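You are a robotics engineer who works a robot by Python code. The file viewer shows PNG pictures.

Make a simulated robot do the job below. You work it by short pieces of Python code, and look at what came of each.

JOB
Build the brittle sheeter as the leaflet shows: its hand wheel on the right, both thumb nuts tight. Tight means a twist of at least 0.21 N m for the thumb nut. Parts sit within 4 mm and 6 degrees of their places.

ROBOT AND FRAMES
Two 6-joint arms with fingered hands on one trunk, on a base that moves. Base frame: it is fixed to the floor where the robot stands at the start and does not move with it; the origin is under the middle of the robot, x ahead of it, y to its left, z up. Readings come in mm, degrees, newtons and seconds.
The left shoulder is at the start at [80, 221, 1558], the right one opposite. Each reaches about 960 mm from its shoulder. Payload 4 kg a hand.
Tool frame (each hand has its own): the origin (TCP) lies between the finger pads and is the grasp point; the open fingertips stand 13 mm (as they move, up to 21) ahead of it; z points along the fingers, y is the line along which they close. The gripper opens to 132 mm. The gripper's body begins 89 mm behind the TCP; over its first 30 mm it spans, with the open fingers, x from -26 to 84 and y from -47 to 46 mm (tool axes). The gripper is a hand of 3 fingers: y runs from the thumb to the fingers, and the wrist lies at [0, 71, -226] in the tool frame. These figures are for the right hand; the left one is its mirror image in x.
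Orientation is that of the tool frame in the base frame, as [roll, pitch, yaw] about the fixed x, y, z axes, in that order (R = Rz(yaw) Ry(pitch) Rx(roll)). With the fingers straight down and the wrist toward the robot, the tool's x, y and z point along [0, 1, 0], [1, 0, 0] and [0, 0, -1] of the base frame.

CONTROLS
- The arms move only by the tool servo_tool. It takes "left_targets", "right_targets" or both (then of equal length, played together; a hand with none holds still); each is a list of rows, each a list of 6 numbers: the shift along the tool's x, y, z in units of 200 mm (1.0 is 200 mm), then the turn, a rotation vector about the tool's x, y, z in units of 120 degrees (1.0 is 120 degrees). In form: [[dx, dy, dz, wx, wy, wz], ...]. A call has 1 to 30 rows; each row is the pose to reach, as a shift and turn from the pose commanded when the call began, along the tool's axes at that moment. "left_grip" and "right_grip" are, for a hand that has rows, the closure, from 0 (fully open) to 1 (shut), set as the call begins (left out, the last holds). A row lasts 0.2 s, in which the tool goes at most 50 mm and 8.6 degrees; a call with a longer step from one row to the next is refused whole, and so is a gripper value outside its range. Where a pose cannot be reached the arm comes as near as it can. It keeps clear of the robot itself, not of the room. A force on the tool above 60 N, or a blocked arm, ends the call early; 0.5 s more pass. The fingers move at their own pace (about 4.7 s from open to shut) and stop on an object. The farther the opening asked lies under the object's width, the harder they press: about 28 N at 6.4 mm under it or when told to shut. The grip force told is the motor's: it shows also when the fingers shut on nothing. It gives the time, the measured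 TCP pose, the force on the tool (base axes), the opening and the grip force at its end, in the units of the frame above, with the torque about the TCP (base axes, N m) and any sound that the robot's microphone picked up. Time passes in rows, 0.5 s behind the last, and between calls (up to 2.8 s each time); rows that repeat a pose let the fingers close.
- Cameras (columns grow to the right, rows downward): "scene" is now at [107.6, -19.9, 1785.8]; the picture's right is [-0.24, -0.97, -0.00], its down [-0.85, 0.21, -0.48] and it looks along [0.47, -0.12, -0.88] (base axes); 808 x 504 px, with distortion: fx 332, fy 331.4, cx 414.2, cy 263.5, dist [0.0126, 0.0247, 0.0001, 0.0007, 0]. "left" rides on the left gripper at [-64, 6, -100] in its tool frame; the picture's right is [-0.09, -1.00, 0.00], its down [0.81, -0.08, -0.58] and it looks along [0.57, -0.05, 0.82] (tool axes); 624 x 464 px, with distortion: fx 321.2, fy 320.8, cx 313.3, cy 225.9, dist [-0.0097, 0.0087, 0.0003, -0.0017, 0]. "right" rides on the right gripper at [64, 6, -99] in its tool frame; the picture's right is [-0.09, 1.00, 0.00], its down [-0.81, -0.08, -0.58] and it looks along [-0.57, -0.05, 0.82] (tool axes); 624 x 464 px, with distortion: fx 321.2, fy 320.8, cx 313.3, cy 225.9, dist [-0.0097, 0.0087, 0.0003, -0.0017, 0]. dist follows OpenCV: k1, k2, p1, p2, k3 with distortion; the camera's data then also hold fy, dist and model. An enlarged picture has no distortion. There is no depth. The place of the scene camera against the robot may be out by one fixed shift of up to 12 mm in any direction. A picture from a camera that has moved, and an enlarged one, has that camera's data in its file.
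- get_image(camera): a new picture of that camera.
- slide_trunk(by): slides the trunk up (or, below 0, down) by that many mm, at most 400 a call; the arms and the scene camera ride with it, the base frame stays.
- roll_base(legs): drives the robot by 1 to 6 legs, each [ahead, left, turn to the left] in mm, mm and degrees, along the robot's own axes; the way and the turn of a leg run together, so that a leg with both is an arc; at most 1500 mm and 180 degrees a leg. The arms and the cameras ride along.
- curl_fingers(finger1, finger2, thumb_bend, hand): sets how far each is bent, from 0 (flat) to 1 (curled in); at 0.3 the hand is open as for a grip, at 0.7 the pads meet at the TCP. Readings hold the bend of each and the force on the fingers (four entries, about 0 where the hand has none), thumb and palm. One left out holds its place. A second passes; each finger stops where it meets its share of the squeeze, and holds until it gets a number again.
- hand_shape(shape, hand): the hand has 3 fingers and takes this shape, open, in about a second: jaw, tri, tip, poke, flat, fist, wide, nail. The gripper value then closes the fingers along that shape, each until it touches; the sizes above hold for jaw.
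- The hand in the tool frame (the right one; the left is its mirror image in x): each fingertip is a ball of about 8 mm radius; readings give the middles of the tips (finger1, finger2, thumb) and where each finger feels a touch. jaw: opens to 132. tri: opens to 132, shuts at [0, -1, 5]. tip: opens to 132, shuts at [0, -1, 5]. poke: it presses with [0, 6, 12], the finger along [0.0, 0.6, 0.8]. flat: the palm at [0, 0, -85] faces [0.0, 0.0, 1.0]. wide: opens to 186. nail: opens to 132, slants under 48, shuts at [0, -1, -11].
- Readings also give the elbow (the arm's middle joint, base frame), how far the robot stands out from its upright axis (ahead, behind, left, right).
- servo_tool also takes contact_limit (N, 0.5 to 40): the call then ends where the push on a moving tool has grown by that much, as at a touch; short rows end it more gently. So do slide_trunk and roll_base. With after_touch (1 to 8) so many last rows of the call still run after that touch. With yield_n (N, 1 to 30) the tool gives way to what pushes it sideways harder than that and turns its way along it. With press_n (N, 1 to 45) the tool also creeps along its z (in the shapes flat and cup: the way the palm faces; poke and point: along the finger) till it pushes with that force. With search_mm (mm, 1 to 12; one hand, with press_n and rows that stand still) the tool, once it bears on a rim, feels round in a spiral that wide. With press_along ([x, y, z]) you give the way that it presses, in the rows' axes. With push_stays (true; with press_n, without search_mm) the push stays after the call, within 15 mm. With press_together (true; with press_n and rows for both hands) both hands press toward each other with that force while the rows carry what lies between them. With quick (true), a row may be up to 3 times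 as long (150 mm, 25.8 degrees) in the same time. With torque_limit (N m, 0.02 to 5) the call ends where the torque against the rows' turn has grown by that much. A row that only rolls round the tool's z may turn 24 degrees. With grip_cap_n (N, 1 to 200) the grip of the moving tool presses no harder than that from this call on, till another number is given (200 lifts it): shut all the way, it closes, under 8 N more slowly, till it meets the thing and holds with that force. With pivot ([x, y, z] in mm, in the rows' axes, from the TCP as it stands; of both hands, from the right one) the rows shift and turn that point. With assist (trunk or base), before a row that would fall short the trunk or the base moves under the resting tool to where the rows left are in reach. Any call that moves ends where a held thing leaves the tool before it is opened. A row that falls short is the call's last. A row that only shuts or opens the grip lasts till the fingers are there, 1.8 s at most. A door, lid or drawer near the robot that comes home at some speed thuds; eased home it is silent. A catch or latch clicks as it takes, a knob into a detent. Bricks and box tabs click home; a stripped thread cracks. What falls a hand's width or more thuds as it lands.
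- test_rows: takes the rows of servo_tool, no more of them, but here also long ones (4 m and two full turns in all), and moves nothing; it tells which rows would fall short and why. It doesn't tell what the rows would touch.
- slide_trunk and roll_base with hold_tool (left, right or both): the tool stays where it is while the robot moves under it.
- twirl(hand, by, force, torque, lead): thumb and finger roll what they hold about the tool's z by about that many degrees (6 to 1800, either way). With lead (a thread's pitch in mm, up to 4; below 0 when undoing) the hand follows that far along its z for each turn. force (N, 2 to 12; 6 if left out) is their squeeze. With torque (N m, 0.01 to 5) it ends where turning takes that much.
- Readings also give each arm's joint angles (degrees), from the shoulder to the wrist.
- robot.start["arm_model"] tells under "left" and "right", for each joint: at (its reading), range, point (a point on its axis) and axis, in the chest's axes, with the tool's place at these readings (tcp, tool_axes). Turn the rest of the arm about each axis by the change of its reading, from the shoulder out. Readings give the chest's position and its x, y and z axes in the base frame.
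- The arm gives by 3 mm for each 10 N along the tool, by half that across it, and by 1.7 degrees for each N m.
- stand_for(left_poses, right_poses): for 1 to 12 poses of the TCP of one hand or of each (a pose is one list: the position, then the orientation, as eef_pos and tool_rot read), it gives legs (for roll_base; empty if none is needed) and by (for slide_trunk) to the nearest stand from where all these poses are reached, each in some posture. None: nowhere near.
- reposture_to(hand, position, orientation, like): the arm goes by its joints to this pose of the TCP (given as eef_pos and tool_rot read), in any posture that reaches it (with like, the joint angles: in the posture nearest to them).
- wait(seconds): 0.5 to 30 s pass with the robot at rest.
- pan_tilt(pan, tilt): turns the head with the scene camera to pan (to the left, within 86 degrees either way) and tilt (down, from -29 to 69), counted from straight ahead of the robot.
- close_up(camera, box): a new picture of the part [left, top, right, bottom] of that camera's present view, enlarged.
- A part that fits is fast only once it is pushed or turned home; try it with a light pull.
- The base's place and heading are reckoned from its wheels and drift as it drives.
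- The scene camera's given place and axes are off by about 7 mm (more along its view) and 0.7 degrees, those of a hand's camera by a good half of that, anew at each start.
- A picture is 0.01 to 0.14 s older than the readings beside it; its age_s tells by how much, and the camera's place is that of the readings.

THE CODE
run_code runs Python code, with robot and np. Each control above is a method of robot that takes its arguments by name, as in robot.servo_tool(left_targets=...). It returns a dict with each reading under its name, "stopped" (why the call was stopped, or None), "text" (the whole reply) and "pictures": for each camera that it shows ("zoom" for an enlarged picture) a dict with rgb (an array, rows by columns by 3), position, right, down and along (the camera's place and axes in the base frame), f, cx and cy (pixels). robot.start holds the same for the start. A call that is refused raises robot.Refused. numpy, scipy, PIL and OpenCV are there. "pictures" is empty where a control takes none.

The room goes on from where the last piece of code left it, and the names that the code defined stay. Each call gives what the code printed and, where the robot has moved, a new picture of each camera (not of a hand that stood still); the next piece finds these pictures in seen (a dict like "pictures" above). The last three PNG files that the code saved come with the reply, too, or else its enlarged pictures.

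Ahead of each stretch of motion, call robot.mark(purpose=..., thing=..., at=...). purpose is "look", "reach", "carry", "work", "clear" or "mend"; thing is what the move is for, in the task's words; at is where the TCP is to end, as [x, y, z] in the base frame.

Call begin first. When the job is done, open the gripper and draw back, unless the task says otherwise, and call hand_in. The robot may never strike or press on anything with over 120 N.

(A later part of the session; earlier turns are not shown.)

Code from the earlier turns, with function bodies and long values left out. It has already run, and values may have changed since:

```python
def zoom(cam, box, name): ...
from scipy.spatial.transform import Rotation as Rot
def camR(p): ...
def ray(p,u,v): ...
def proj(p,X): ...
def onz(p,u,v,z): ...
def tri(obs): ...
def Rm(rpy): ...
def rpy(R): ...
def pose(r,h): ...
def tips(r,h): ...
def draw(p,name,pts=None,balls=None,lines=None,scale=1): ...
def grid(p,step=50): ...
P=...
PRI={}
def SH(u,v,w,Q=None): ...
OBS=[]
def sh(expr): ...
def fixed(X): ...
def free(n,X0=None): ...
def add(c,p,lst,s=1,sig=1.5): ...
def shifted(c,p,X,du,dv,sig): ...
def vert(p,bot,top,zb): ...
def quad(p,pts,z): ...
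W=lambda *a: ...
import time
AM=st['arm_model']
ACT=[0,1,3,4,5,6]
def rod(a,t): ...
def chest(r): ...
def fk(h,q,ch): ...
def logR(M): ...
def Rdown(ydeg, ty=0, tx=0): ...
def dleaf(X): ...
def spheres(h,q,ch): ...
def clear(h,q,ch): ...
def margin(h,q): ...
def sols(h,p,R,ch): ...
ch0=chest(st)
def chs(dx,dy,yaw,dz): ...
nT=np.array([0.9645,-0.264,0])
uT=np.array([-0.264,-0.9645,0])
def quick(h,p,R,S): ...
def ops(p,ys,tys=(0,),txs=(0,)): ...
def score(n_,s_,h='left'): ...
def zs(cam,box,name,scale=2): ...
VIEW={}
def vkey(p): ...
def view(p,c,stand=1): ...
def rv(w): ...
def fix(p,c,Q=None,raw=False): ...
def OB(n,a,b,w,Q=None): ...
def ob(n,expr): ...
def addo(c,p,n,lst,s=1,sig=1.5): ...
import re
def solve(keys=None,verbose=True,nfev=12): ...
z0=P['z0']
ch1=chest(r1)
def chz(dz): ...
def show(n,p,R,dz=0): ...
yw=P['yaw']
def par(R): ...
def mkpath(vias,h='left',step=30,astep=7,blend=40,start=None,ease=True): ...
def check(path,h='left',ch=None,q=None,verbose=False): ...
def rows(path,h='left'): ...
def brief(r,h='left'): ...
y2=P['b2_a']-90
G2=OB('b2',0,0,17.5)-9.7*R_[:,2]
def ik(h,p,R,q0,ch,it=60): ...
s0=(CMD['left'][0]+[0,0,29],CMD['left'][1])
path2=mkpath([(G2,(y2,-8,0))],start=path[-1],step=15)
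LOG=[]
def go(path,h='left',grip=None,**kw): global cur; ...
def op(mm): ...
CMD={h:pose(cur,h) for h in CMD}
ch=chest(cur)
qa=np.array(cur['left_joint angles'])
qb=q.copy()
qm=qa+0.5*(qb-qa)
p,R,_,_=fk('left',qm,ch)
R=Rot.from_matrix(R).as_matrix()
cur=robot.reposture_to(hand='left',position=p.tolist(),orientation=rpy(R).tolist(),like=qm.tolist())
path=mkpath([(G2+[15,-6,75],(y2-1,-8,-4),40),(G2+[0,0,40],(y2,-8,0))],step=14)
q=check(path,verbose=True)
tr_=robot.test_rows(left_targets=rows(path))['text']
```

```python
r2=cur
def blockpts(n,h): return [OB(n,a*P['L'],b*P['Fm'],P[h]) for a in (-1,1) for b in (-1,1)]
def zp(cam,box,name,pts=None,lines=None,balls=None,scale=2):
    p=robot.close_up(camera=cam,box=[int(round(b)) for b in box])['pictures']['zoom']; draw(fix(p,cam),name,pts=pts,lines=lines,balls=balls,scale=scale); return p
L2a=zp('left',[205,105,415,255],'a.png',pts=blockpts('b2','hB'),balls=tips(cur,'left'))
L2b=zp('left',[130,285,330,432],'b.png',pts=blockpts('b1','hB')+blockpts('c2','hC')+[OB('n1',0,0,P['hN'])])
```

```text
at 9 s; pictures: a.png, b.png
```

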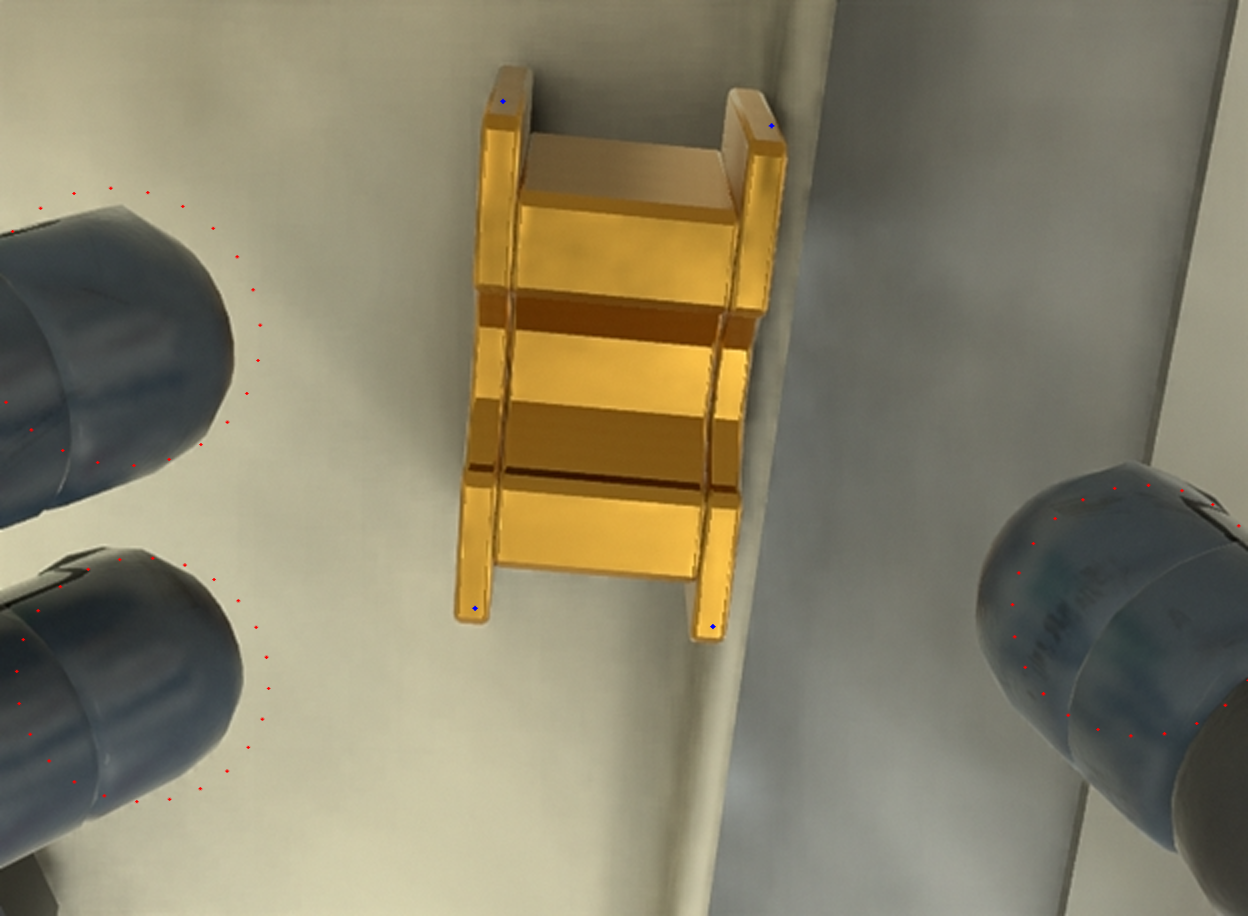

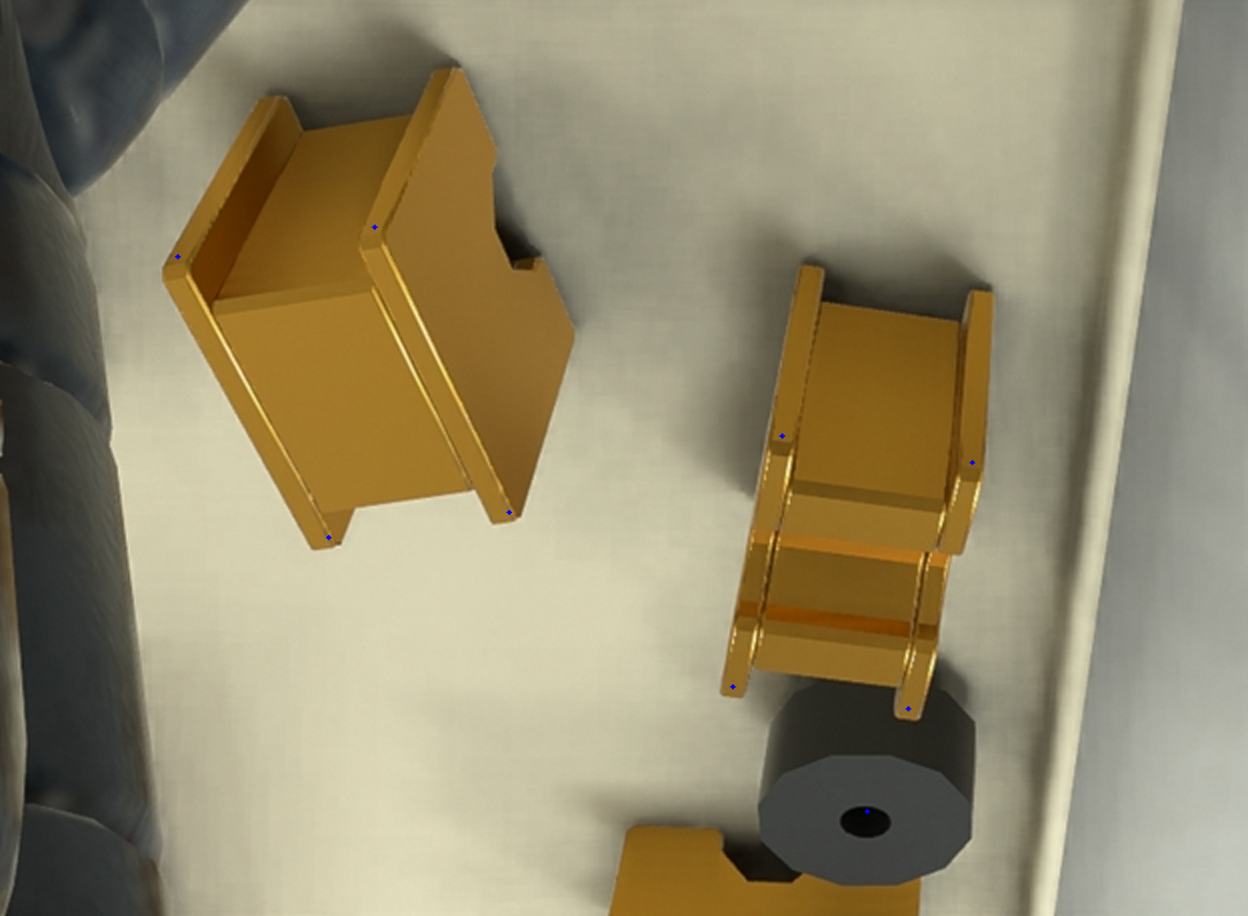

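```python
addo('left',L2a,'b2',[('-L,-Fm,hB',502,122),('L,-Fm,hB',471,622),('-L,Fm,hB',767,148),('L,Fm,hB',708,640),('-L,-Fm,0',515,66),('-L,Fm,0',745,89)],2,2)
addo('left',L2b,'b1',[('-L,-Fm,hB',781,448),('L,-Fm,hB',732,696),('-L,Fm,hB',970,476),('L,Fm,hB',908,718),('-L,-Fm,0',813,266),('-L,Fm,0',982,291)],2)
addo('left',L2b,'c2',[('-L,-Fm,hC',175,272),('L,-Fm,hC',325,547),('-L,Fm,hC',373,242),('L,Fm,hC',507,521),('-L,-Fm,0',274,97),('-L,Fm,0',447,68)],2)
addo('left',L2b,'n1',[('0,0,hN',865,821)],2,1)
L2t=dict(L2a); tl=tips(cur,'left'); uvs=proj(fix(L2a,'left'),tl)
for X,uv,d in zip(tl,uvs,[(-30,14),(-28,-2),(-33,-14)]): OBS.append(('left',L2t,fixed(X),uv[0]+d[0]/2,uv[1]+d[1]/2,5))
solve()
```

```text
x0=507.84(0.96) y0=32.60(1.00) z0=862.85(1.25) yaw=-9.65(0.13) U=67.86(0.14) pw=7.81(0.05) Vi=15.82(0.19) Vo=28.54(0.09) Vc=17.87(0.10) Vp=22.42(0.09) hb=13.14(0.61) hs=20.50(0.69) H=124.16(0.65) Hp=133.14(0.71) Hs=146.19(0.71) Us=51.96(0.14) Vs=-59.87(0.21) Hsp=75.22(0.65) Bu=87.34(0.22) Bf=-84.38(0.28) Bb=53.80(0.25) scene_t0=-12.25(1.63) scene_r0=0.48(0.11) scene_t1=-1.62(1.34) scene_r1=-0.38(0.12) scene_t2=-2.19(1.70) scene_r2=-0.20(0.14) left_t0=2.90(0.44) left_r0=0.07(0.09) left_t1=5.04(0.39) left_r1=0.20(0.12) left_t2=0.93(0.76) left_r2=0.18(0.12) right_t0=-0.37(1.15) right_r0=0.02(0.34) right_t1=-0.47(0.98) right_r1=-0.02(0.33) right_t2=1.01(1.09) right_r2=-0.02(0.30) dr_x=1.98(1.04) dr_y=-1.58(1.36) dr_a=-0.28(0.10) tt=3.49(0.73) L=20.63(0.06) Fm=10.11(0.05) W=11.44(0.26) hB=26.01(0.24) hC=25.97(0.23) hG=50.58(0.40) hN=15.48(0.28) ph=15.35(0.31) pb=8.03(0.47) pL=79.68(0.19) pW=28.75(0.11) fh=11.37(0.34) fL=60.77(0.18) fW=28.56(0.11) fR=41.41(0.15) frh=22.99(0.35) b1_x=620.05(0.58) b1_y=-194.81(0.66) b1_a=68.19(0.27) b2_x=566.46(0.51) b2_y=-336.36(0.52) b2_a=75.32(0.31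) c1_x=654.86(0.72) c1_y=-102.92(0.80) c1_a=-15.11(0.30) c2_x=663.75(0.58) c2_y=-232.27(0.63) c2_a=90.79(0.25) g1_x=685.80(0.58) g1_y=-399.43(0.54) g1_a=85.54(0.28) g2_x=627.76(0.56) g2_y=-411.88(0.51) g2_a=-22.44(0.32) n1_x=632.15(0.67) n1_y=-138.02(0.75) n1_a=0.00(1.00) n2_x=647.36(0.56) n2_y=-287.84(0.59) n2_a=0.00(1.00) pl_x=773.07(0.81) pl_y=-101.79(0.89) pl_a=74.70(0.14) fd_x=719.60(0.59) fd_y=-282.78(0.63) fd_a=74.69(0.15)
v0 [-0.14 -0.19  0.02 -0.04  0.01 -0.04]
v1 [ 0.16  0.17  0.08 -0.12 -0.01 -0.05]
v2 [0. 0. 0. 0. 0. 0.]
v3 [ 0.08  0.63 -0.06  0.07 -0.02  0.07]
v4 [ 0.24  0.11 -0.01  0.03 -0.05  0.06]
v5 [-0.04 -0.29 -0.03  0.02  0.02  0.  ]
rms 0.5664020217239772
   55 scene fixed [-14.5    6.21]
   56 scene fixed [ -3.28 -19.14]
   175 scene Bu,Bf,hb [-2.03 -1.15]
   178 scene -U+pw,-Vc,H [-0.64  2.  ]
at 9 s; pictures: none, as the robot has not moved
```

```python
z0=P['z0']; zt=z0+P['tt']
TIP=np.array([0,-0.7,4.8])
y2=P['b2_a']-90; R_=Rdown(y2,-8); G2=OB('b2',0,0,17)-R_@TIP
path=mkpath([(G2,(y2,-8,0))],step=12); check(path)
go(path,grip=op(34))
if not cur['stopped']:
    go([path[-1]]*4,grip=1,grip_cap_n=18)
```

```text
rows 6 ik_err 0.1 leaflet 32 limit 9.1 maxdq 5
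t 10.7 stopped None | pos [ 567.9 -335.6  887.7] par [-14.6  -7.9  -0. ] | err [ 0.6   0.29 -0.4 ] [ 0.1  -0.03  0.08]
  F [-1.3, 0.4, 0.5] M [0.01, 0.02, -0.02] open 33.4 grip 0.1 ff [0.0, 0.0, 0.0, 0.0, 0.0, 0.0] tips [[-11.5, 24.7, 5.0], [12.2, 24.0, 4.1], [-0.3, -26.0, 4.5]]
  q [-16.8, 32.9, 0.0, 31.9, 26.1, -96.3, 25.4] chest [105.6, -84.6, 1587.7]
   left joints allow a turn about the tool's z of [210.0, -140.0]
t 12.1 stopped None | pos [ 566.6 -337.7  889.1] par [-14.6  -7.8  -0.1] | err [-0.7  -1.81  1.  ] [ 0.17 -0.15  0.09]
  F [-0.6, 0.5, -0.1] M [-0.02, 0.0, 0.0] open 20.2 grip 17.8 ff [8.1, 8.2, 0.0, 0.0, 16.7, 0.0] tips [[-12.3, 18.0, 5.4], [12.1, 18.1, 4.9], [0.6, -17.3, 3.3]]
  q [-16.9, 33.0, 0.0, 31.4, 26.1, -96.1, 25.4] chest [105.5, -84.6, 1587.7]
   left_mean force [-0.38, 0.36, 0.15]
   left_touch [[-12.4, 12.6, 5.3], [12.8, 13.0, 4.7], [0.3, -10.6, 3.0]]
   right_mean force [0.14, 0.29, 0.12]
   left joints allow a turn about the tool's z of [210.0, -140.0]
at 12 s; pictures: scene, left
```

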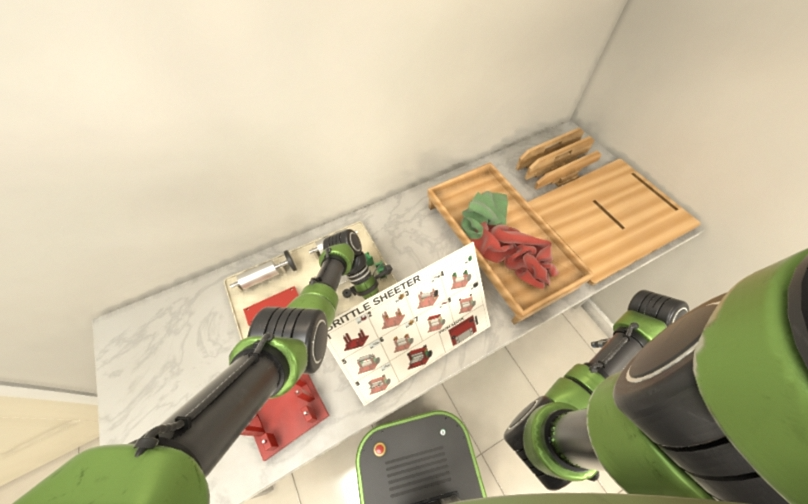

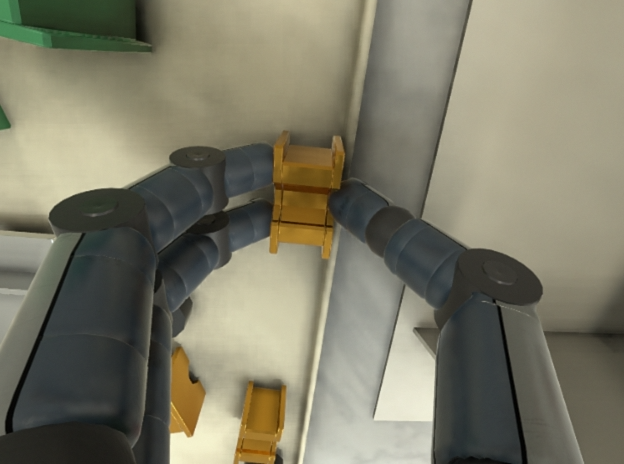

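```python
for k in list(PRI):
    if re.match(r'v\d+_t',k): PRI[k]=(0,0.8)
def view(p,c,stand=1):
    k=vkey(p)
    if k not in VIEW:
        n=f'v{len(VIEW)}'; VIEW[k]=(n,stand)
        for i in range(3):
            P[f'{n}_t{i}']=0.; PRI[f'{n}_t{i}']=(0,0.8); P[f'{n}_r{i}']=0.; PRI[f'{n}_r{i}']=(0,0.12)
def go(path,h='left',grip=None,test=True,**kw):
    global cur
    a={h+'_targets':rows(path,h)}
    if test:
        t=robot.test_rows(**a)['text']
        if 'short' in t: raise Exception(t)
    if grip is not None: a[h+'_grip']=float(grip)
    L_=np.linalg.norm(path[-1][0]-CMD[h][0])
    r=robot.servo_tool(**a,**kw); cur=r; LOG.append(r)
    CMD[h]=(path[-1][0].copy(),path[-1][1].copy()); brief(r,h)
    p,R=pose(r,h)
    if r['stopped'] or kw.get('press_n') or kw.get('yield_n'): CMD[h]=(p,R)
    else:
        g=0.5 if L_>100 else 0.3
        CMD[h]=(CMD[h][0]+g*(p-CMD[h][0]), rv(0.3*np.degrees(logR(R@CMD[h][1].T)))@CMD[h][1])
    return r
yw=P['yaw']; yp=yw+90
Hv=SH(P['U'],0,181)
path=mkpath([(G2+[0,0,48],(y2,-8,0),25),([630,-250,1010],(y2+28,-8,-8),70),([630,-60,1068],(yp,-8,0),90),(Hv,(yp,-8,0))],step=32); check(path)
robot.mark(purpose='carry',thing='lower bearing block',at=SH(P['U'],0,48).round(0).tolist())
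go(path);
```

```text
rows 20 ik_err 0.1 leaflet 32 limit 3.7 maxdq 12
Traceback (most recent call last):
  File "code35", line 30, in <module>
    go(path);
    ~~^^^^^^
  File "code35", line 15, in go
    if 'short' in t: raise Exception(t)
                     ^^^^^^^^^^^^^^^^^^
Exception: left hand would fall short: row 19, 20 (row 19: the arm would meet the robot's body; short by 13.0 mm and 0.0 degrees; no clear posture reaches the last pose from here; it does with the base 71.0 mm ahead and 71.0 to the left; it does with the tool turned by [-9.0, 12.0, -1.0] degrees about the base axes; with assist the robot looks for a place from which the rows are in reach)
left fingertips at the last pose, as now bent (base frame): [[513.0, -18.0, 1039.0], [489.0, -14.0, 1036.0], [495.0, -50.0, 1040.0]]
at 12 s; pictures: scene
```

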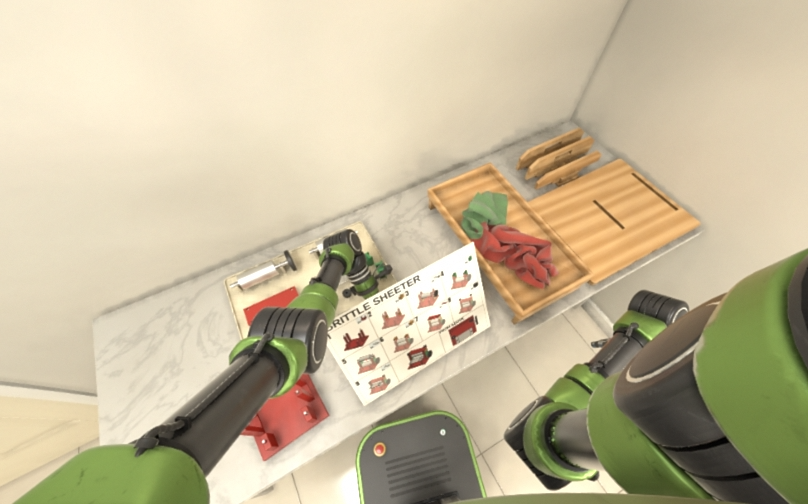

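```python
def tst(p,pr,stand=None,via=True):
    # test a pose as if the base had moved by stand=(dx,dy,dyaw,dz) (world shift, turn about its centre)
    p=np.array(p,float); pr=list(pr)
    if stand is not None:
        c=np.r_[cur['robot x, y, heading'][:2],0]; p=c+rv([0,0,-stand[2]])@(p-c-[stand[0],stand[1],stand[3]]); pr[0]-=stand[2]
    y0=par(CMD['left'][1])[0]
    path=[(np.array([680,-100,1000.]),Rdown((y0+pr[0])/2,0,-20)),(np.array([680,0,1000.]),Rdown(pr[0],pr[1],min(pr[2],-10))),(p,Rdown(*pr))]
    t=robot.test_rows(left_targets=rows(path))['text']
    m=re.search(r'\((row \d+: .*?degrees)',t); return 'ok' if 'short' not in t else m.group(1).replace("the arm would meet the robot's body",'BODY').replace('(1 is at the shoulder)','')
for stand in [None,(0,0,8,0),(0,0,15,0),(-30,30,0,0)]:
    print('stand',stand)
    for u,y,ty in [(68,yw+90,-8),(68,yw+90,0),(68,yw-90,-8),(-68,yw-90,-8),(-68,yw+90,-8)]:
        print('  ',u,round(y),ty,[tst(SH(u,0,w),(y,ty,0),stand) for w in (48,120,190)])
    print('   roller',[tst(SH(0,0,w),(yw,0,-30),stand) for w in (52,180)])
    print('   plate',[tst(SH(0,0,w),(yw+180,0,0),stand) for w in (130,170)])
    print('   feed',[tst(SH(0,-60,w),(yw+90,-10,0),stand) for w in (85,120)])
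```

```text
stand None
   68 80 -8 ['row 3: BODY; short by 20.0 mm and 1.0 degrees', 'row 3: BODY; short by 28.0 mm and 1.0 degrees', 'row 3: BODY; short by 27.0 mm and 1.0 degrees']
   68 80 0 ['ok', 'ok', 'ok']
   68 -100 -8 ['row 1: joint 5 at its end ; short by 155.0 mm and 25.0 degrees', 'row 1: joint 5 at its end ; short by 155.0 mm and 25.0 degrees', 'row 1: joint 5 at its end ; short by 155.0 mm and 25.0 degrees']
   -68 -100 -8 ['row 1: joint 5 at its end ; short by 155.0 mm and 25.0 degrees', 'row 1: joint 5 at its end ; short by 155.0 mm and 25.0 degrees', 'row 1: joint 5 at its end ; short by 155.0 mm and 25.0 degrees']
   -68 80 -8 ['ok', 'ok', 'row 3: joint 5 at its end ; short by 27.0 mm and 2.0 degrees']
   roller ['row 1: joint 5 at its end ; short by 107.0 mm and 8.0 degrees', 'row 1: joint 5 at its end ; short by 107.0 mm and 8.0 degrees']
   plate ['row 2: joint 5 at its end ; short by 83.0 mm and 221.0 degrees', 'row 2: joint 5 at its end ; short by 83.0 mm and 221.0 degrees']
   feed ['row 3: BODY; short by 82.0 mm and 3.0 degrees', 'row 3: BODY; short by 82.0 mm and 3.0 degrees']
stand (0, 0, 8, 0)
   68 80 -8 ['ok', 'ok', 'ok']
   68 80 0 ['ok', 'ok', 'ok']
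   68 -100 -8 ['row 1: joint 5 at its end ; short by 156.0 mm and 27.0 degrees', 'row 1: joint 5 at its end ; short by 156.0 mm and 27.0 degrees', 'row 1: joint 5 at its end ; short by 156.0 mm and 27.0 degrees']
   -68 -100 -8 ['row 1: joint 5 at its end ; short by 156.0 mm and 27.0 degrees', 'row 1: joint 5 at its end ; short by 156.0 mm and 27.0 degrees', 'row 1: joint 5 at its end ; short by 156.0 mm and 27.0 degrees']
   -68 80 -8 ['ok', 'ok', 'ok']
   roller ['row 1: joint 5 at its end ; short by 116.0 mm and 8.0 degrees', 'row 1: joint 5 at its end ; short by 116.0 mm and 8.0 degrees']
   plate ['row 3: joint 6 at its end ; short by 102.0 mm and 9.0 degrees', 'row 3: joint 6 at its end ; short by 104.0 mm and 9.0 degrees']
   feed ['row 3: BODY; short by 58.0 mm and 3.0 degrees', 'row 3: BODY; short by 58.0 mm and 3.0 degrees']
stand (0, 0, 15, 0)
   68 80 -8 ['ok', 'ok', 'ok']
   68 80 0 ['ok', 'ok', 'ok']
   68 -100 -8 ['row 1: joint 5 at its end ; short by 157.0 mm and 30.0 degrees', 'row 1: joint 5 at its end ; short by 157.0 mm and 30.0 degrees', 'row 1: joint 5 at its end ; short by 157.0 mm and 30.0 degrees']
   -68 -100 -8 ['row 1: joint 5 at its end ; short by 157.0 mm and 30.0 degrees', 'row 1: joint 5 at its end ; short by 157.0 mm and 30.0 degrees', 'row 1: joint 5 at its end ; short by 157.0 mm and 30.0 degrees']
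   -68 80 -8 ['ok', 'ok', 'ok']
   roller ['row 1: joint 5 at its end ; short by 119.0 mm and 9.0 degrees', 'row 1: joint 5 at its end ; short by 119.0 mm and 9.0 degrees']
   plate ['row 3: joint 6 at its end ; short by 73.0 mm and 6.0 degrees', 'row 3: joint 6 at its end ; short by 77.0 mm and 6.0 degrees']
   feed ['row 3: BODY; short by 44.0 mm and 2.0 degrees', 'row 3: BODY; short by 46.0 mm and 2.0 degrees']
stand (-30, 30, 0, 0)
   68 80 -8 ['ok', 'ok', 'ok']
   68 80 0 ['ok', 'ok', 'ok']
   68 -100 -8 ['row 1: joint 5 at its end ; short by 155.0 mm and 25.0 degrees', 'row 1: joint 5 at its end ; short by 155.0 mm and 25.0 degrees', 'row 1: joint 5 at its end ; short by 155.0 mm and 25.0 degrees']
   -68 -100 -8 ['row 1: joint 5 at its end ; short by 155.0 mm and 25.0 degrees', 'row 1: joint 5 at its end ; short by 155.0 mm and 25.0 degrees', 'row 1: joint 5 at its end ; short by 155.0 mm and 25.0 degrees']
   -68 80 -8 ['ok', 'ok', 'ok']
   roller ['row 1: joint 5 at its end ; short by 107.0 mm and 8.0 degrees', 'row 1: joint 5 at its end ; short by 107.0 mm and 8.0 degrees']
   plate ['row 2: joint 5 at its end ; short by 83.0 mm and 221.0 degrees', 'row 2: joint 5 at its end ; short by 83.0 mm and 221.0 degrees']
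   feed ['row 3: BODY; short by 50.0 mm and 2.0 degrees', 'row 3: BODY; short by 51.0 mm and 2.0 degrees']
at 12 s; pictures: scene
```

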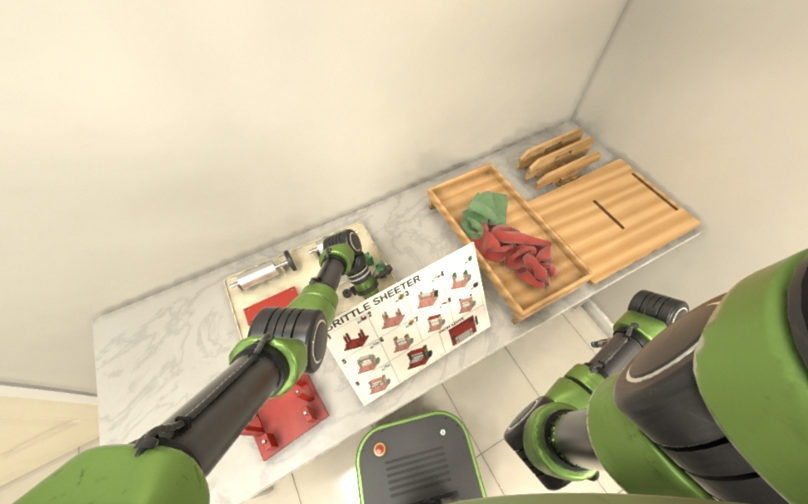

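```python
ch=chest(cur); qa=np.array(cur['left_joint angles'])
def tq(qb,n=4):
    path=[]
    for t in np.linspace(0,1,n+1)[1:]:
        p,R,_,_=fk('left',qa+t*(np.array(qb)-qa),ch); path.append((p,Rot.from_matrix(R).as_matrix()))
    return robot.test_rows(left_targets=rows(path))['text']
t0=time.time(); BND=[]
for j1 in (-20,-10,0,10,20,30,45,60):
    lo,hi=-60,10
    for k in range(6):
        m=(lo+hi)/2; t=tq([j1,m,0,min(100-m,140),30,-80,60])
        if 'short' in t: lo=m
        else: hi=m
    BND.append((j1,hi)); print(j1,hi,round(time.time()-t0))
```

```text
-20 -58.90625 1
-10 -58.90625 2
0 -58.90625 2
10 -56.71875 4
20 -25.0 5
30 -25.0 7
45 -25.0 10
60 -29.375 12
at 12 s; pictures: scene
```

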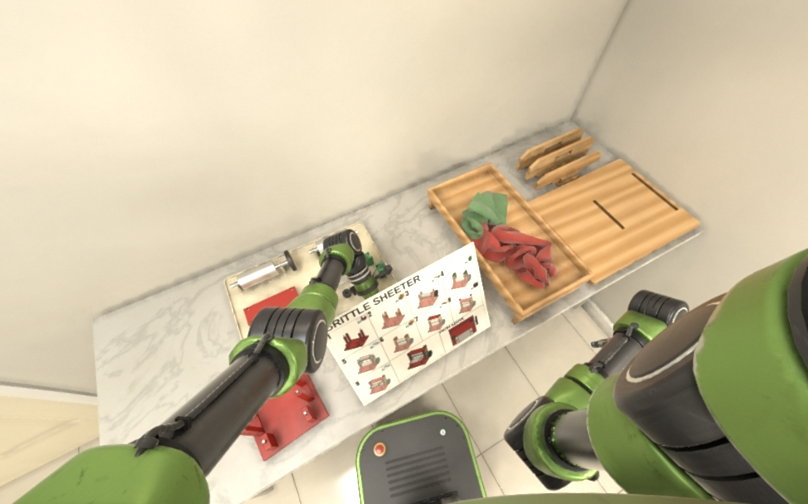

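```python
for j1 in (13,16,18):
    ok=[('short' not in tq([j1,m,0,min(100-m,140),30,-80,60])) for m in (-24,-27,-30,-34,-38,-42)]; print(j1,ok)
def Af(yaw,pitch): return rv([0,0,yaw])@rv([0,-pitch,0])
I3=(np.zeros(3),np.eye(3))
chI=(ch0[0],ch0[1])
_,R_,pts_,_=fk('left',[0,60,0,60,0,0,0],ch0); Bw=Af(0,30).T@R_
def aik(p,R,S,yaw):
    w=p+R@np.array([0,71,-226.]); d=w-S; r=np.hypot(*d[:2]); D=np.hypot(r,d[2]); l1,l2=376.9,344.1
    if D>l1+l2-1: return None
    hd=np.degrees(np.arctan2(d[1],d[0])); g=np.arctan2(d[2],r)
    a=g-np.arccos((l1*l1+D*D-l2*l2)/(2*l1*D)); b=g+np.arccos((l2*l2+D*D-l1*l1)/(2*l2*D))
    j2=np.degrees(a)+84.2; j4=np.degrees(b)+96.3-j2
    M=Af(hd,j2+j4-90).T@R@Bw.T
    e=Rot.from_matrix(M).as_euler('XYX',degrees=True)
    q=np.array([hd-yaw,j2,0,j4,-e[0],-e[1],-e[2]])
    el=S+l1*np.r_[np.cos(a)*d[:2]/r,np.sin(a)]; link=R@np.array([0,-0.643,0.766])
    X=[S+t*(el-S) for t in (0.5,1)]+[el+t*(w-el) for t in np.linspace(0,1,10)]+[w+70*link]; rr=[70]*2+list(68-16*np.linspace(0,1,10))+[45]
    for l,r_ in [((0,0,-140),40),((0,20,-105),32),((0,-20,-105),32),((-70,6,-108),20)]:
        X.append(p+R@np.array(l,float)); rr.append(r_)
    cl=(dleaf(np.array(X))-rr).min()
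    body=max(q[1]+25,12-q[0])
    return q,cl,min(body*1.5,115+q[5],172-abs(q[6]),147-q[3],(q[3]-22)/2)
print(aik(*pose(cur,'left'),fk('left',cur['left_joint angles'],ch)[2][1],-30.8),cur['left_joint angles'])
def O(p,*pr): return (np.array(p,float),Rdown(*pr),pr)
def seq(pts,*pr): return [O(p,*pr) for p in pts]
def pick(n,h,y,ty): return seq([OB(n,0,0,h),OB(n,0,0,h+15)],P[n+'_a']+y,ty,0)
def place(u,ws,y,ty): return seq([SH(u,0,w) for w in ws],yw+y,ty,0)
TASK={}
TASK['bR']=[place(68,(48,180),90,-8)]
TASK['bL']=[place(-68,(48,180),-90,-8)]
TASK['b1']=[pick('b1',22,-90,ty) for ty in (-8,)]
TASK['b1+']=[pick('b1',22,-90,8)+place(-68,(48,180),90,8)]
for n,h,ws in [('g1',45,(92,200)),('g2',45,(92,200)),('c1',25,(130,180)),('c2',25,(130,180))]:
    for u in (-68,68):
        TASK[n+'LR'[u>0]]=[pick(n,h,y,ty)+place(u,ws,y2_,ty) for y in (-90,90) for y2_ in (-90,90) for ty in ((-15,0,15) if n[0]=='g' else (0,))]
TASK['r1']=[seq([[872,-130,915]],y,0,tx) for y,tx in [(-15,-30),(-15,-40),(165,0),(165,15)]]
TASK['r2']=[seq([[810,-366,915]],y,0,tx) for y,tx in [(-15,-30),(-15,-40),(-15,-50),(165,0),(165,15),(165,30)]]
TASK['rpA']=[seq([SH(0,0,52),SH(0,0,170)],yw,0,tx) for tx in (-25,-35)]
TASK['rpT']=[seq([SH(0,0,52),SH(0,0,170)],yw+180,0,tx) for tx in (0,-15)]
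TASK['pl']=[seq([OB('pl',-o,0,18),SH(o,0,128),SH(o,0,165)],0,0,0) for o in (0,)]
TASK['pl']=[[O(OB('pl',-o,0,18),P['pl_a']+90,0,0)]+seq([SH(o,0,128),SH(o,0,165)],yw+180,0,0) for o in (-8,0,8)]
TASK['fdp']=[[O(OB('fd',0,0,25),P['fd_a']+y,0,0)] for y in (0,180)]
TASK['fd']=[seq([SH(0,-60,82),SH(0,-60,110)],yw+y,ty,0) for y,ty in ((90,0),(-90,0))]
def ev(S,yaw,T=TASK,dzs=(0,-50,-100,-150)):
    out={}
    for n,opts in T.items():
        best=(-99,)
        for dz in (dzs if n in ('r2','r1') or n[0]=='g' else dzs[:1]):
          for o in opts:
            m=99
            for p,R,pr in o:
                a=aik(p,R,S+[0,0,dz],yaw); m=min(m,-99 if a is None else min(a[2],(a[1]-10)/4))
                if m<=best[0]: break
            if m>best[0]: best=(round(m,1),dz,np.round(o[0][2]).tolist(),np.round(o[-1][2]).tolist())
          if best[0]>3: break
        out[n]=best
    return out
t0=time.time()
for n_,yaw in ((200,-5),(230,-15),(250,-15),(250,-25)):
    for s_ in (-280,-230,-180,-130,-80,-20,40):
        print(n_,yaw,s_,' '.join(f'{k}:{v[0]:.0f}' for k,v in ev(n_*nT+s_*uT+[0,0,1587],yaw).items()))
print(time.time()-t0)
```

```text
13 [True, True, True, True, True, False]
16 [True, True, True, False, False, False]
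18 [True, True, False, False, False, False]
(array([-16.89,  34.46,   0.  ,  28.9 ,  26.06, -95.08,  25.11]), np.float64(33.85192514296314), np.float64(3.447624558776205)) [-16.9, 33.0, 0.0, 31.4, 26.1, -96.1, 25.4]
200 -5 -280 bR:12 bL:-10 b1:-99 b1+:-99 g1L:-99 g1R:-99 g2L:-6 g2R:-6 c1L:14 c1R:13 c2L:-99 c2R:-99 r1:3 r2:-99 rpA:9 rpT:24 pl:4 fdp:-99 fd:31
200 -5 -230 bR:12 bL:-4 b1:-99 b1+:-99 g1L:-4 g1R:-2 g2L:-5 g2R:-1 c1L:7 c1R:13 c2L:-4 c2R:-4 r1:8 r2:-99 rpA:9 rpT:19 pl:8 fdp:-99 fd:28
200 -5 -180 bR:12 bL:2 b1:-99 b1+:-99 g1L:-2 g1R:-2 g2L:-2 g2R:2 c1L:7 c1R:13 c2L:-7 c2R:-7 r1:10 r2:-1 rpA:10 rpT:5 pl:7 fdp:-99 fd:14
200 -5 -130 bR:12 bL:8 b1:-1 b1+:-99 g1L:-2 g1R:-1 g2L:2 g2R:2 c1L:14 c1R:12 c2L:-8 c2R:-8 r1:5 r2:3 rpA:10 rpT:-6 pl:-4 fdp:-99 fd:14
200 -5 -80 bR:11 bL:13 b1:4 b1+:-13 g1L:4 g1R:4 g2L:3 g2R:-2 c1L:17 c1R:6 c2L:-9 c2R:-9 r1:5 r2:3 rpA:3 rpT:3 pl:-1 fdp:-99 fd:22
200 -5 -20 bR:4 bL:19 b1:4 b1+:-16 g1L:4 g1R:4 g2L:4 g2R:4 c1L:15 c1R:10 c2L:-9 c2R:-9 r1:10 r2:4 rpA:8 rpT:14 pl:8 fdp:-99 fd:8
200 -5 40 bR:-3 bL:24 b1:4 b1+:-17 g1L:2 g1R:2 g2L:6 g2R:4 c1L:12 c1R:12 c2L:-9 c2R:-9 r1:6 r2:5 rpA:7 rpT:22 pl:7 fdp:-99 fd:10
230 -15 -280 bR:12 bL:-10 b1:-99 b1+:-99 g1L:-17 g1R:-5 g2L:-2 g2R:-2 c1L:10 c1R:13 c2L:-2 c2R:-2 r1:12 r2:-99 rpA:10 rpT:22 pl:12 fdp:-99 fd:28
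230 -15 -230 bR:12 bL:-4 b1:-99 b1+:-99 g1L:-5 g1R:-0 g2L:-7 g2R:0 c1L:7 c1R:13 c2L:-6 c2R:-6 r1:4 r2:1 rpA:11 rpT:19 pl:14 fdp:-99 fd:18
230 -15 -180 bR:12 bL:2 b1:6 b1+:-99 g1L:-0 g1R:0 g2L:-0 g2R:3 c1L:8 c1R:13 c2L:-8 c2R:-8 r1:7 r2:2 rpA:12 rpT:6 pl:9 fdp:-99 fd:5
230 -15 -130 bR:5 bL:8 b1:3 b1+:-11 g1L:4 g1R:3 g2L:3 g2R:3 c1L:8 c1R:8 c2L:-9 c2R:-9 r1:5 r2:4 rpA:5 rpT:-4 pl:-4 fdp:-99 fd:14
230 -15 -80 bR:4 bL:15 b1:1 b1+:-15 g1L:3 g1R:2 g2L:5 g2R:2 c1L:11 c1R:5 c2L:-10 c2R:-10 r1:13 r2:4 rpA:-3 rpT:5 pl:-5 fdp:-99 fd:15
230 -15 -20 bR:2 bL:21 b1:-0 b1+:-18 g1L:2 g1R:2 g2L:5 g2R:4 c1L:14 c1R:11 c2L:1 c2R:1 r1:7 r2:7 rpA:2 rpT:15 pl:3 fdp:2 fd:-2
230 -15 40 bR:-5 bL:23 b1:-0 b1+:-20 g1L:4 g1R:1 g2L:6 g2R:4 c1L:10 c1R:10 c2L:2 c2R:2 r1:9 r2:5 rpA:8 rpT:24 pl:7 fdp:2 fd:4
250 -15 -280 bR:12 bL:-11 b1:-99 b1+:-99 g1L:-12 g1R:2 g2L:-4 g2R:1 c1L:9 c1R:13 c2L:-4 c2R:-4 r1:6 r2:-7 rpA:12 rpT:23 pl:15 fdp:-99 fd:27
250 -15 -230 bR:12 bL:-5 b1:5 b1+:-99 g1L:1 g1R:4 g2L:-10 g2R:3 c1L:2 c1R:13 c2L:-7 c2R:-7 r1:10 r2:-1 rpA:13 rpT:17 pl:17 fdp:-99 fd:18
250 -15 -180 bR:12 bL:2 b1:4 b1+:-6 g1L:0 g1R:0 g2L:-1 g2R:6 c1L:8 c1R:13 c2L:-9 c2R:-9 r1:12 r2:3 rpA:14 rpT:8 pl:9 fdp:-99 fd:5
250 -15 -130 bR:3 bL:9 b1:1 b1+:-12 g1L:2 g1R:2 g2L:3 g2R:3 c1L:6 c1R:4 c2L:-0 c2R:-0 r1:8 r2:5 rpA:3 rpT:-3 pl:-3 fdp:3 fd:14
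250 -15 -80 bR:-0 bL:14 b1:-1 b1+:-16 g1L:5 g1R:2 g2L:6 g2R:3 c1L:6 c1R:4 c2L:6 c2R:4 r1:8 r2:6 rpA:-2 rpT:5 pl:-10 fdp:7 fd:14
250 -15 -20 bR:1 bL:20 b1:-2 b1+:-20 g1L:4 g1R:2 g2L:3 g2R:4 c1L:12 c1R:12 c2L:5 c2R:5 r1:12 r2:7 rpA:-2 rpT:11 pl:-1 fdp:8 fd:-5
250 -15 40 bR:-6 bL:23 b1:-2 b1+:-21 g1L:4 g1R:1 g2L:4 g2R:3 c1L:9 c1R:8 c2L:4 c2R:4 r1:8 r2:5 rpA:9 rpT:20 pl:6 fdp:8 fd:0
250 -25 -280 bR:12 bL:-11 b1:-99 b1+:-99 g1L:-12 g1R:2 g2L:-6 g2R:1 c1L:-0 c1R:13 c2L:-4 c2R:-4 r1:6 r2:-7 rpA:12 rpT:23 pl:15 fdp:-99 fd:27
250 -25 -230 bR:12 bL:-5 b1:5 b1+:-99 g1L:1 g1R:4 g2L:-10 g2R:3 c1L:2 c1R:13 c2L:-7 c2R:-7 r1:10 r2:-1 rpA:13 rpT:17 pl:17 fdp:-99 fd:3
250 -25 -180 bR:10 bL:2 b1:4 b1+:-6 g1L:0 g1R:0 g2L:-1 g2R:6 c1L:8 c1R:8 c2L:-9 c2R:-9 r1:12 r2:3 rpA:14 rpT:8 pl:9 fdp:-99 fd:5
250 -25 -130 bR:-4 bL:9 b1:1 b1+:-12 g1L:1 g1R:2 g2L:3 g2R:3 c1L:3 c1R:3 c2L:-0 c2R:-0 r1:8 r2:5 rpA:-4 rpT:-5 pl:-7 fdp:3 fd:14
250 -25 -80 bR:-0 bL:14 b1:-1 b1+:-16 g1L:5 g1R:2 g2L:6 g2R:3 c1L:6 c1R:4 c2L:6 c2R:4 r1:8 r2:6 rpA:-2 rpT:5 pl:-10 fdp:7 fd:1
250 -25 -20 bR:1 bL:20 b1:-2 b1+:-20 g1L:4 g1R:2 g2L:3 g2R:3 c1L:12 c1R:6 c2L:5 c2R:5 r1:12 r2:7 rpA:-2 rpT:11 pl:-1 fdp:8 fd:-5
250 -25 40 bR:-6 bL:23 b1:-2 b1+:-21 g1L:4 g1R:1 g2L:4 g2R:3 c1L:9 c1R:8 c2L:4 c2R:4 r1:8 r2:5 rpA:9 rpT:20 pl:6 fdp:8 fd:0
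1.6328153610229492
at 12 s; pictures: scene
```

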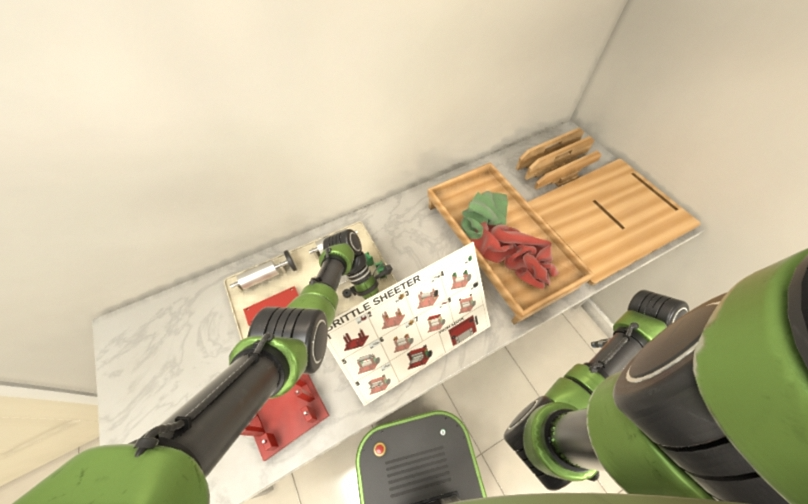

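```python
def best_dz(o,S,yaw,dzs=range(0,-200,-15)):
    best=(-99,0,None,0)
    for dz in dzs:
        A=[aik(p,R,S+[0,0,dz],yaw) for p,R,_ in o]
        if any(a is None for a in A): continue
        m=min(min(a[2],(a[1]-10)/4) for a in A)
        if m>best[0]+0.5: best=(round(m,1),dz,A[0][0][ACT].round(0).astype(int).tolist(),round(min(a[1] for a in A)))
        if m>4: break
    return best
for n_,s_ in ((240,-175),(240,-160)):
    S=n_*nT+s_*uT+[0,0,1587]; print('=====',n_,s_)
    print('b1',best_dz(pick('b1',22,-90,-8),S,-15))
    for n,h in [('g1',45),('g2',45),('c1',25),('c2',25)]:
        for y in (-90,90):
            for ty in ((-20,-10,0,10,20) if n[0]=='g' else (-6,0,6)):
                b=best_dz(pick(n,h,y,ty),S,-15)
                if b[0]>1: print(n,round(P[n+'_a']+y),ty,b)
    for u in (-68,68):
        for y in (-90,90):
            print('place',u,y,[(ty,[float(best_dz(place(u,(w,),y,ty),S,-15,(0,))[0]) for w in (50,180,200)]) for ty in (-20,-10,0,10)])
    for n in ('r1','r2','fdp','pl','fd','rpA','rpT'):
        for o in TASK[n]: print(n,np.round(o[0][2]),best_dz(o,S,-15))
```

```text
===== 240 -175
b1 (np.float64(5.2), 0, [-20, 28, 40, 15, -106, 10], 45)
g1 -4 -20 (np.float64(2.2), -165, [-27, 53, 26, 38, -102, 30], 23)
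g1 176 -10 (np.float64(1.8), -120, [-43, 50, 26, -42, -63, -114], 20)
g1 176 0 (np.float64(3.4), -75, [-41, 43, 33, -38, -54, -111], 24)
g1 176 10 (np.float64(4.2), -30, [-39, 39, 30, -37, -41, -105], 30)
g1 176 20 (np.float64(2.6), 0, [-36, 37, 27, -38, -28, -98], 31)
g2 68 -10 (np.float64(3.9), -15, [-37, 35, 35, 41, -48, 94], 26)
g2 68 0 (np.float64(4.9), -60, [-35, 39, 36, 41, -61, 102], 30)
g2 68 10 (np.float64(3.0), -105, [-33, 47, 28, 43, -70, 106], 34)
c1 -105 -6 (np.float64(3.2), 0, [-22, 19, 56, -35, -95, -68], 23)
c1 75 -6 (np.float64(25.0), 0, [-5, 4, 75, 41, -74, 83], 110)
c1 75 0 (np.float64(24.2), 0, [-4, 8, 70, 41, -79, 86], 111)
c1 75 6 (np.float64(21.3), 0, [-4, 12, 65, 41, -82, 89], 113)
c2 1 -6 (np.float64(6.0), -30, [-19, 35, 34, 26, -100, 31], 58)
c2 1 0 (np.float64(5.6), -45, [-21, 37, 33, 24, -103, 36], 52)
c2 1 6 (np.float64(3.8), -60, [-23, 41, 30, 21, -105, 40], 46)
place -68 -90 [(-20, [11.7, -4.6, -7.0]), (-10, [18.0, 1.4, -1.1]), (0, [22.9, 8.9, 6.3]), (10, [25.4, 17.6, 15.0])]
place -68 90 [(-20, [-2.2, -6.5, -6.1]), (-10, [4.3, 1.9, 2.4]), (0, [11.9, -1.5, -4.1]), (10, [9.7, -7.5, -10.1])]
place 68 -90 [(-20, [-0.5, -18.9, -21.5]), (-10, [-4.2, -14.6, -17.2]), (0, [-1.1, -9.7, -12.3]), (10, [5.1, -4.6, -7.2])]
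place 68 90 [(-20, [12.2, 16.5, 13.2]), (-10, [12.4, 17.1, 15.2]), (0, [13.1, 15.5, 16.3]), (10, [14.4, 10.4, 7.8])]
r1 [-15   0 -30] (np.float64(5.6), -45, [-7, 40, 33, 1, -83, 7], 134)
r1 [-15   0 -40] (np.float64(4.1), 0, [-8, 36, 30, 0, -66, 8], 132)
r1 [165   0   0] (np.float64(5.0), -30, [-7, 36, 37, -9, -33, -167], 126)
r1 [165   0  15] (np.float64(9.8), 0, [-8, 28, 42, -25, -16, -151], 106)
r2 [-15   0 -30] (np.float64(2.7), -180, [-29, 56, 27, 5, -92, 28], 32)
r2 [-15   0 -40] (np.float64(3.3), -120, [-30, 49, 29, 0, -77, 30], 38)
r2 [-15   0 -50] (np.float64(3.1), -90, [-32, 43, 31, -6, -65, 34], 23)
r2 [165   0   0] (np.float64(3.8), -150, [-29, 51, 30, -25, -48, -139], 33)
r2 [165   0  15] (np.float64(3.3), -90, [-32, 43, 31, -51, -34, -115], 23)
r2 [165   0  30] (np.float64(-1.7), -60, [-35, 42, 19, -98, -33, -67], 11)
fdp [75.  0.  0.] (np.float64(7.8), -45, [-20, 35, 38, 42, -64, 93], 54)
fdp [255.   0.   0.] (np.float64(3.0), -120, [-32, 47, 28, -33, -98, -56], 26)
pl [165.   0.   0.] (np.float64(2.1), 0, [-8, 17, 57, -9, -35, -167], 95)
pl [165.   0.   0.] (np.float64(5.2), 0, [-9, 17, 57, -10, -35, -166], 89)
pl [165.   0.   0.] (np.float64(8.1), 0, [-10, 18, 56, -11, -35, -164], 84)
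fd [80.  0.  0.] (np.float64(-5.8), -165, [17, -29, 141, 44, -115, 96], 134)
fd [-100.    0.    0.] (np.float64(5.9), 0, [-25, -26, 112, -35, -105, -63], 102)
rpA [-10.   0. -25.] (np.float64(-1.7), 0, [-4, -25, 108, 2, -97, 9], 89)
rpA [-10.   0. -35.] (np.float64(12.7), 0, [-6, -30, 109, 1, -84, 11], 90)
rpT [170.   0.   0.] (np.float64(5.1), 0, [-6, -30, 109, -11, -40, -163], 139)
rpT [170.   0. -15.] (np.float64(0.2), 0, [-3, -22, 106, -4, -59, -170], 137)
===== 240 -160
b1 (np.float64(4.1), 0, [-19, 27, 42, 14, -107, 8], 40)
g1 -4 -20 (np.float64(1.8), -150, [-26, 52, 26, 37, -102, 28], 27)
g1 176 -10 (np.float64(2.8), -105, [-42, 48, 28, -42, -62, -115], 21)
g1 176 0 (np.float64(4.2), -60, [-40, 41, 33, -39, -53, -111], 27)
g1 176 10 (np.float64(3.3), -15, [-37, 38, 29, -38, -39, -104], 36)
g1 176 20 (np.float64(3.2), 0, [-35, 33, 34, -33, -29, -104], 23)
g2 68 -10 (np.float64(5.3), 0, [-36, 34, 33, 43, -47, 90], 31)
g2 68 0 (np.float64(6.3), -45, [-34, 39, 35, 42, -60, 99], 35)
g2 68 10 (np.float64(3.4), -105, [-32, 44, 35, 42, -73, 108], 24)
g2 68 20 (np.float64(1.2), -165, [-31, 53, 27, 45, -81, 113], 15)
c1 -105 -6 (np.float64(2.4), 0, [-20, 18, 58, -35, -95, -69], 19)
c1 75 -6 (np.float64(24.1), 0, [-3, 4, 75, 41, -76, 81], 106)
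c1 75 0 (np.float64(24.2), 0, [-2, 8, 71, 41, -80, 84], 107)
c1 75 6 (np.float64(21.4), 0, [-2, 12, 65, 41, -83, 87], 109)
c2 1 -6 (np.float64(7.5), -30, [-18, 34, 37, 26, -102, 30], 53)
c2 1 0 (np.float64(6.2), -45, [-20, 36, 36, 23, -105, 35], 45)
c2 1 6 (np.float64(3.6), -60, [-22, 38, 34, 20, -107, 40], 39)
place -68 -90 [(-20, [13.4, -2.8, -5.2]), (-10, [16.5, 3.4, 0.9]), (0, [17.6, 11.2, 8.5]), (10, [19.0, 18.3, 15.2])]
place -68 90 [(-20, [-0.1, -4.0, -3.6]), (-10, [6.2, 2.7, 0.1]), (0, [13.6, -3.5, -6.1]), (10, [8.2, -9.2, -11.8])]
place 68 -90 [(-20, [-0.6, -17.6, -20.2]), (-10, [-4.2, -13.1, -15.7]), (0, [-1.1, -8.0, -10.6]), (10, [5.1, -2.6, -5.2])]
place 68 90 [(-20, [12.2, 16.5, 13.2]), (-10, [12.4, 16.5, 15.1]), (0, [13.1, 15.4, 14.1]), (10, [14.4, 8.4, 5.8])]
r1 [-15   0 -30] (np.float64(6.1), -45, [-6, 40, 34, 1, -84, 6], 127)
r1 [-15   0 -40] (np.float64(4.8), 0, [-6, 35, 32, 0, -67, 6], 128)
r1 [165   0   0] (np.float64(3.5), -15, [-6, 38, 30, -8, -29, -168], 134)
r1 [165   0  15] (np.float64(10.2), 0, [-7, 27, 42, -20, -16, -156], 101)
r2 [-15   0 -30] (np.float64(3.1), -165, [-27, 54, 28, 5, -91, 27], 35)
r2 [-15   0 -40] (np.float64(3.4), -120, [-29, 45, 35, 0, -80, 29], 24)
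r2 [-15   0 -50] (np.float64(3.6), -75, [-31, 42, 29, -6, -63, 33], 30)
r2 [165   0   0] (np.float64(3.8), -135, [-28, 50, 30, -25, -46, -140], 39)
r2 [165   0  15] (np.float64(3.5), -75, [-31, 42, 29, -53, -32, -113], 31)
r2 [165   0  30] (np.float64(-3.9), -60, [-33, 37, 29, -91, -31, -76], -6)
fdp [75.  0.  0.] (np.float64(5.6), -30, [-18, 36, 33, 43, -63, 89], 59)
fdp [255.   0.   0.] (np.float64(2.6), -105, [-31, 46, 27, -34, -96, -56], 33)
pl [165.   0.   0.] (np.float64(-3.9), 0, [-6, 17, 58, -6, -35, -170], 90)
pl [165.   0.   0.] (np.float64(-0.7), 0, [-7, 17, 57, -8, -35, -169], 85)
pl [165.   0.   0.] (np.float64(2.4), 0, [-8, 17, 57, -9, -35, -167], 80)
fd [80.  0.  0.] (np.float64(-5.4), -150, [22, -29, 139, 43, -116, 91], 134)
fd [-100.    0.    0.] (np.float64(8.5), 0, [-21, -27, 112, -36, -103, -66], 102)
rpA [-10.   0. -25.] (np.float64(-1.8), 0, [0, -25, 108, 1, -98, 5], 89)
rpA [-10.   0. -35.] (np.float64(12.7), 0, [-1, -31, 109, 1, -84, 6], 90)
rpT [170.   0.   0.] (np.float64(-0.8), 0, [-1, -31, 109, -6, -39, -170], 139)
rpT [170.   0. -15.] (np.float64(-3.5), 0, [1, -22, 106, -2, -59, -175], 137)
at 12 s; pictures: none, as the robot has not moved
```

```python
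V=np.array([640,-225,1020.]); pv=(y2+42,-8,-4)
path=mkpath([(G2+[0,0,48],(y2,-8,0),25),(V,pv)],step=32); qV=check(path)
c0=np.r_[cur['robot x, y, heading'][:2],0]; h0=cur['robot x, y, heading'][2]; h1=-15.3
Ssh=fk('left',qV,chest(cur))[2][1]; rel=rv([0,0,h1-h0])@(Ssh-c0); c1=240*nT-176*uT-np.r_[rel[:2],0]; print('c1',c1,c1@nT,c1@uT)
for t in np.linspace(0,1,5):
    Rz=rv([0,0,t*(h1-h0)]); chh=(c0+t*(c1-c0)+Rz@(chest(cur)[0]-c0),Rz@chest(cur)[1]); print(t,fk('left',qV,chh)[0],clear('left',qV,chh))
th=np.radians(h1-h0); leg=rv([0,0,-(h0+h1)/2])@(c1-c0)/(np.sin(th/2)/(th/2)); print('leg',leg,h1-h0)
n=len(path); w=np.cumsum([min(1,(i+1)/2.5,(n-i)/2.5) for i in range(n)]); w/=w[-1]
rr=[[0,-120*t/200,0,0,0,0] for t in w]
print(robot.test_rows(left_targets=rows(path),right_targets=rr)['text'])
```

```text
rows 9 ik_err 0.2 leaflet 32 limit 4.3 maxdq 11
c1 [145.01 -86.44   0.  ] 162.68375872809207 45.08994363657459
0.0 [ 639.91 -224.98 1019.95] 75.00947883132795
0.25 [ 658.4  -189.49 1019.95] 88.55617681406059
0.5 [ 674.4  -153.52 1019.95] 99.31092754478664
0.75 [ 687.9  -117.24 1019.95] 116.22649994810752
1.0 [ 698.86  -80.81 1019.95] 137.39234465492652
leg [38.79 12.1   0.  ] 15.5
every row is in reach
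left fingertips at the last pose, as now bent (base frame): [[663.0, -227.0, 1017.0], [652.0, -206.0, 1014.0], [626.0, -232.0, 1015.0]]
right fingertips at the last pose, as now bent (base frame): [[-55.0, -579.0, 967.0], [-67.0, -600.0, 966.0], [-190.0, -513.0, 968.0]]
at 12 s; pictures: scene
```

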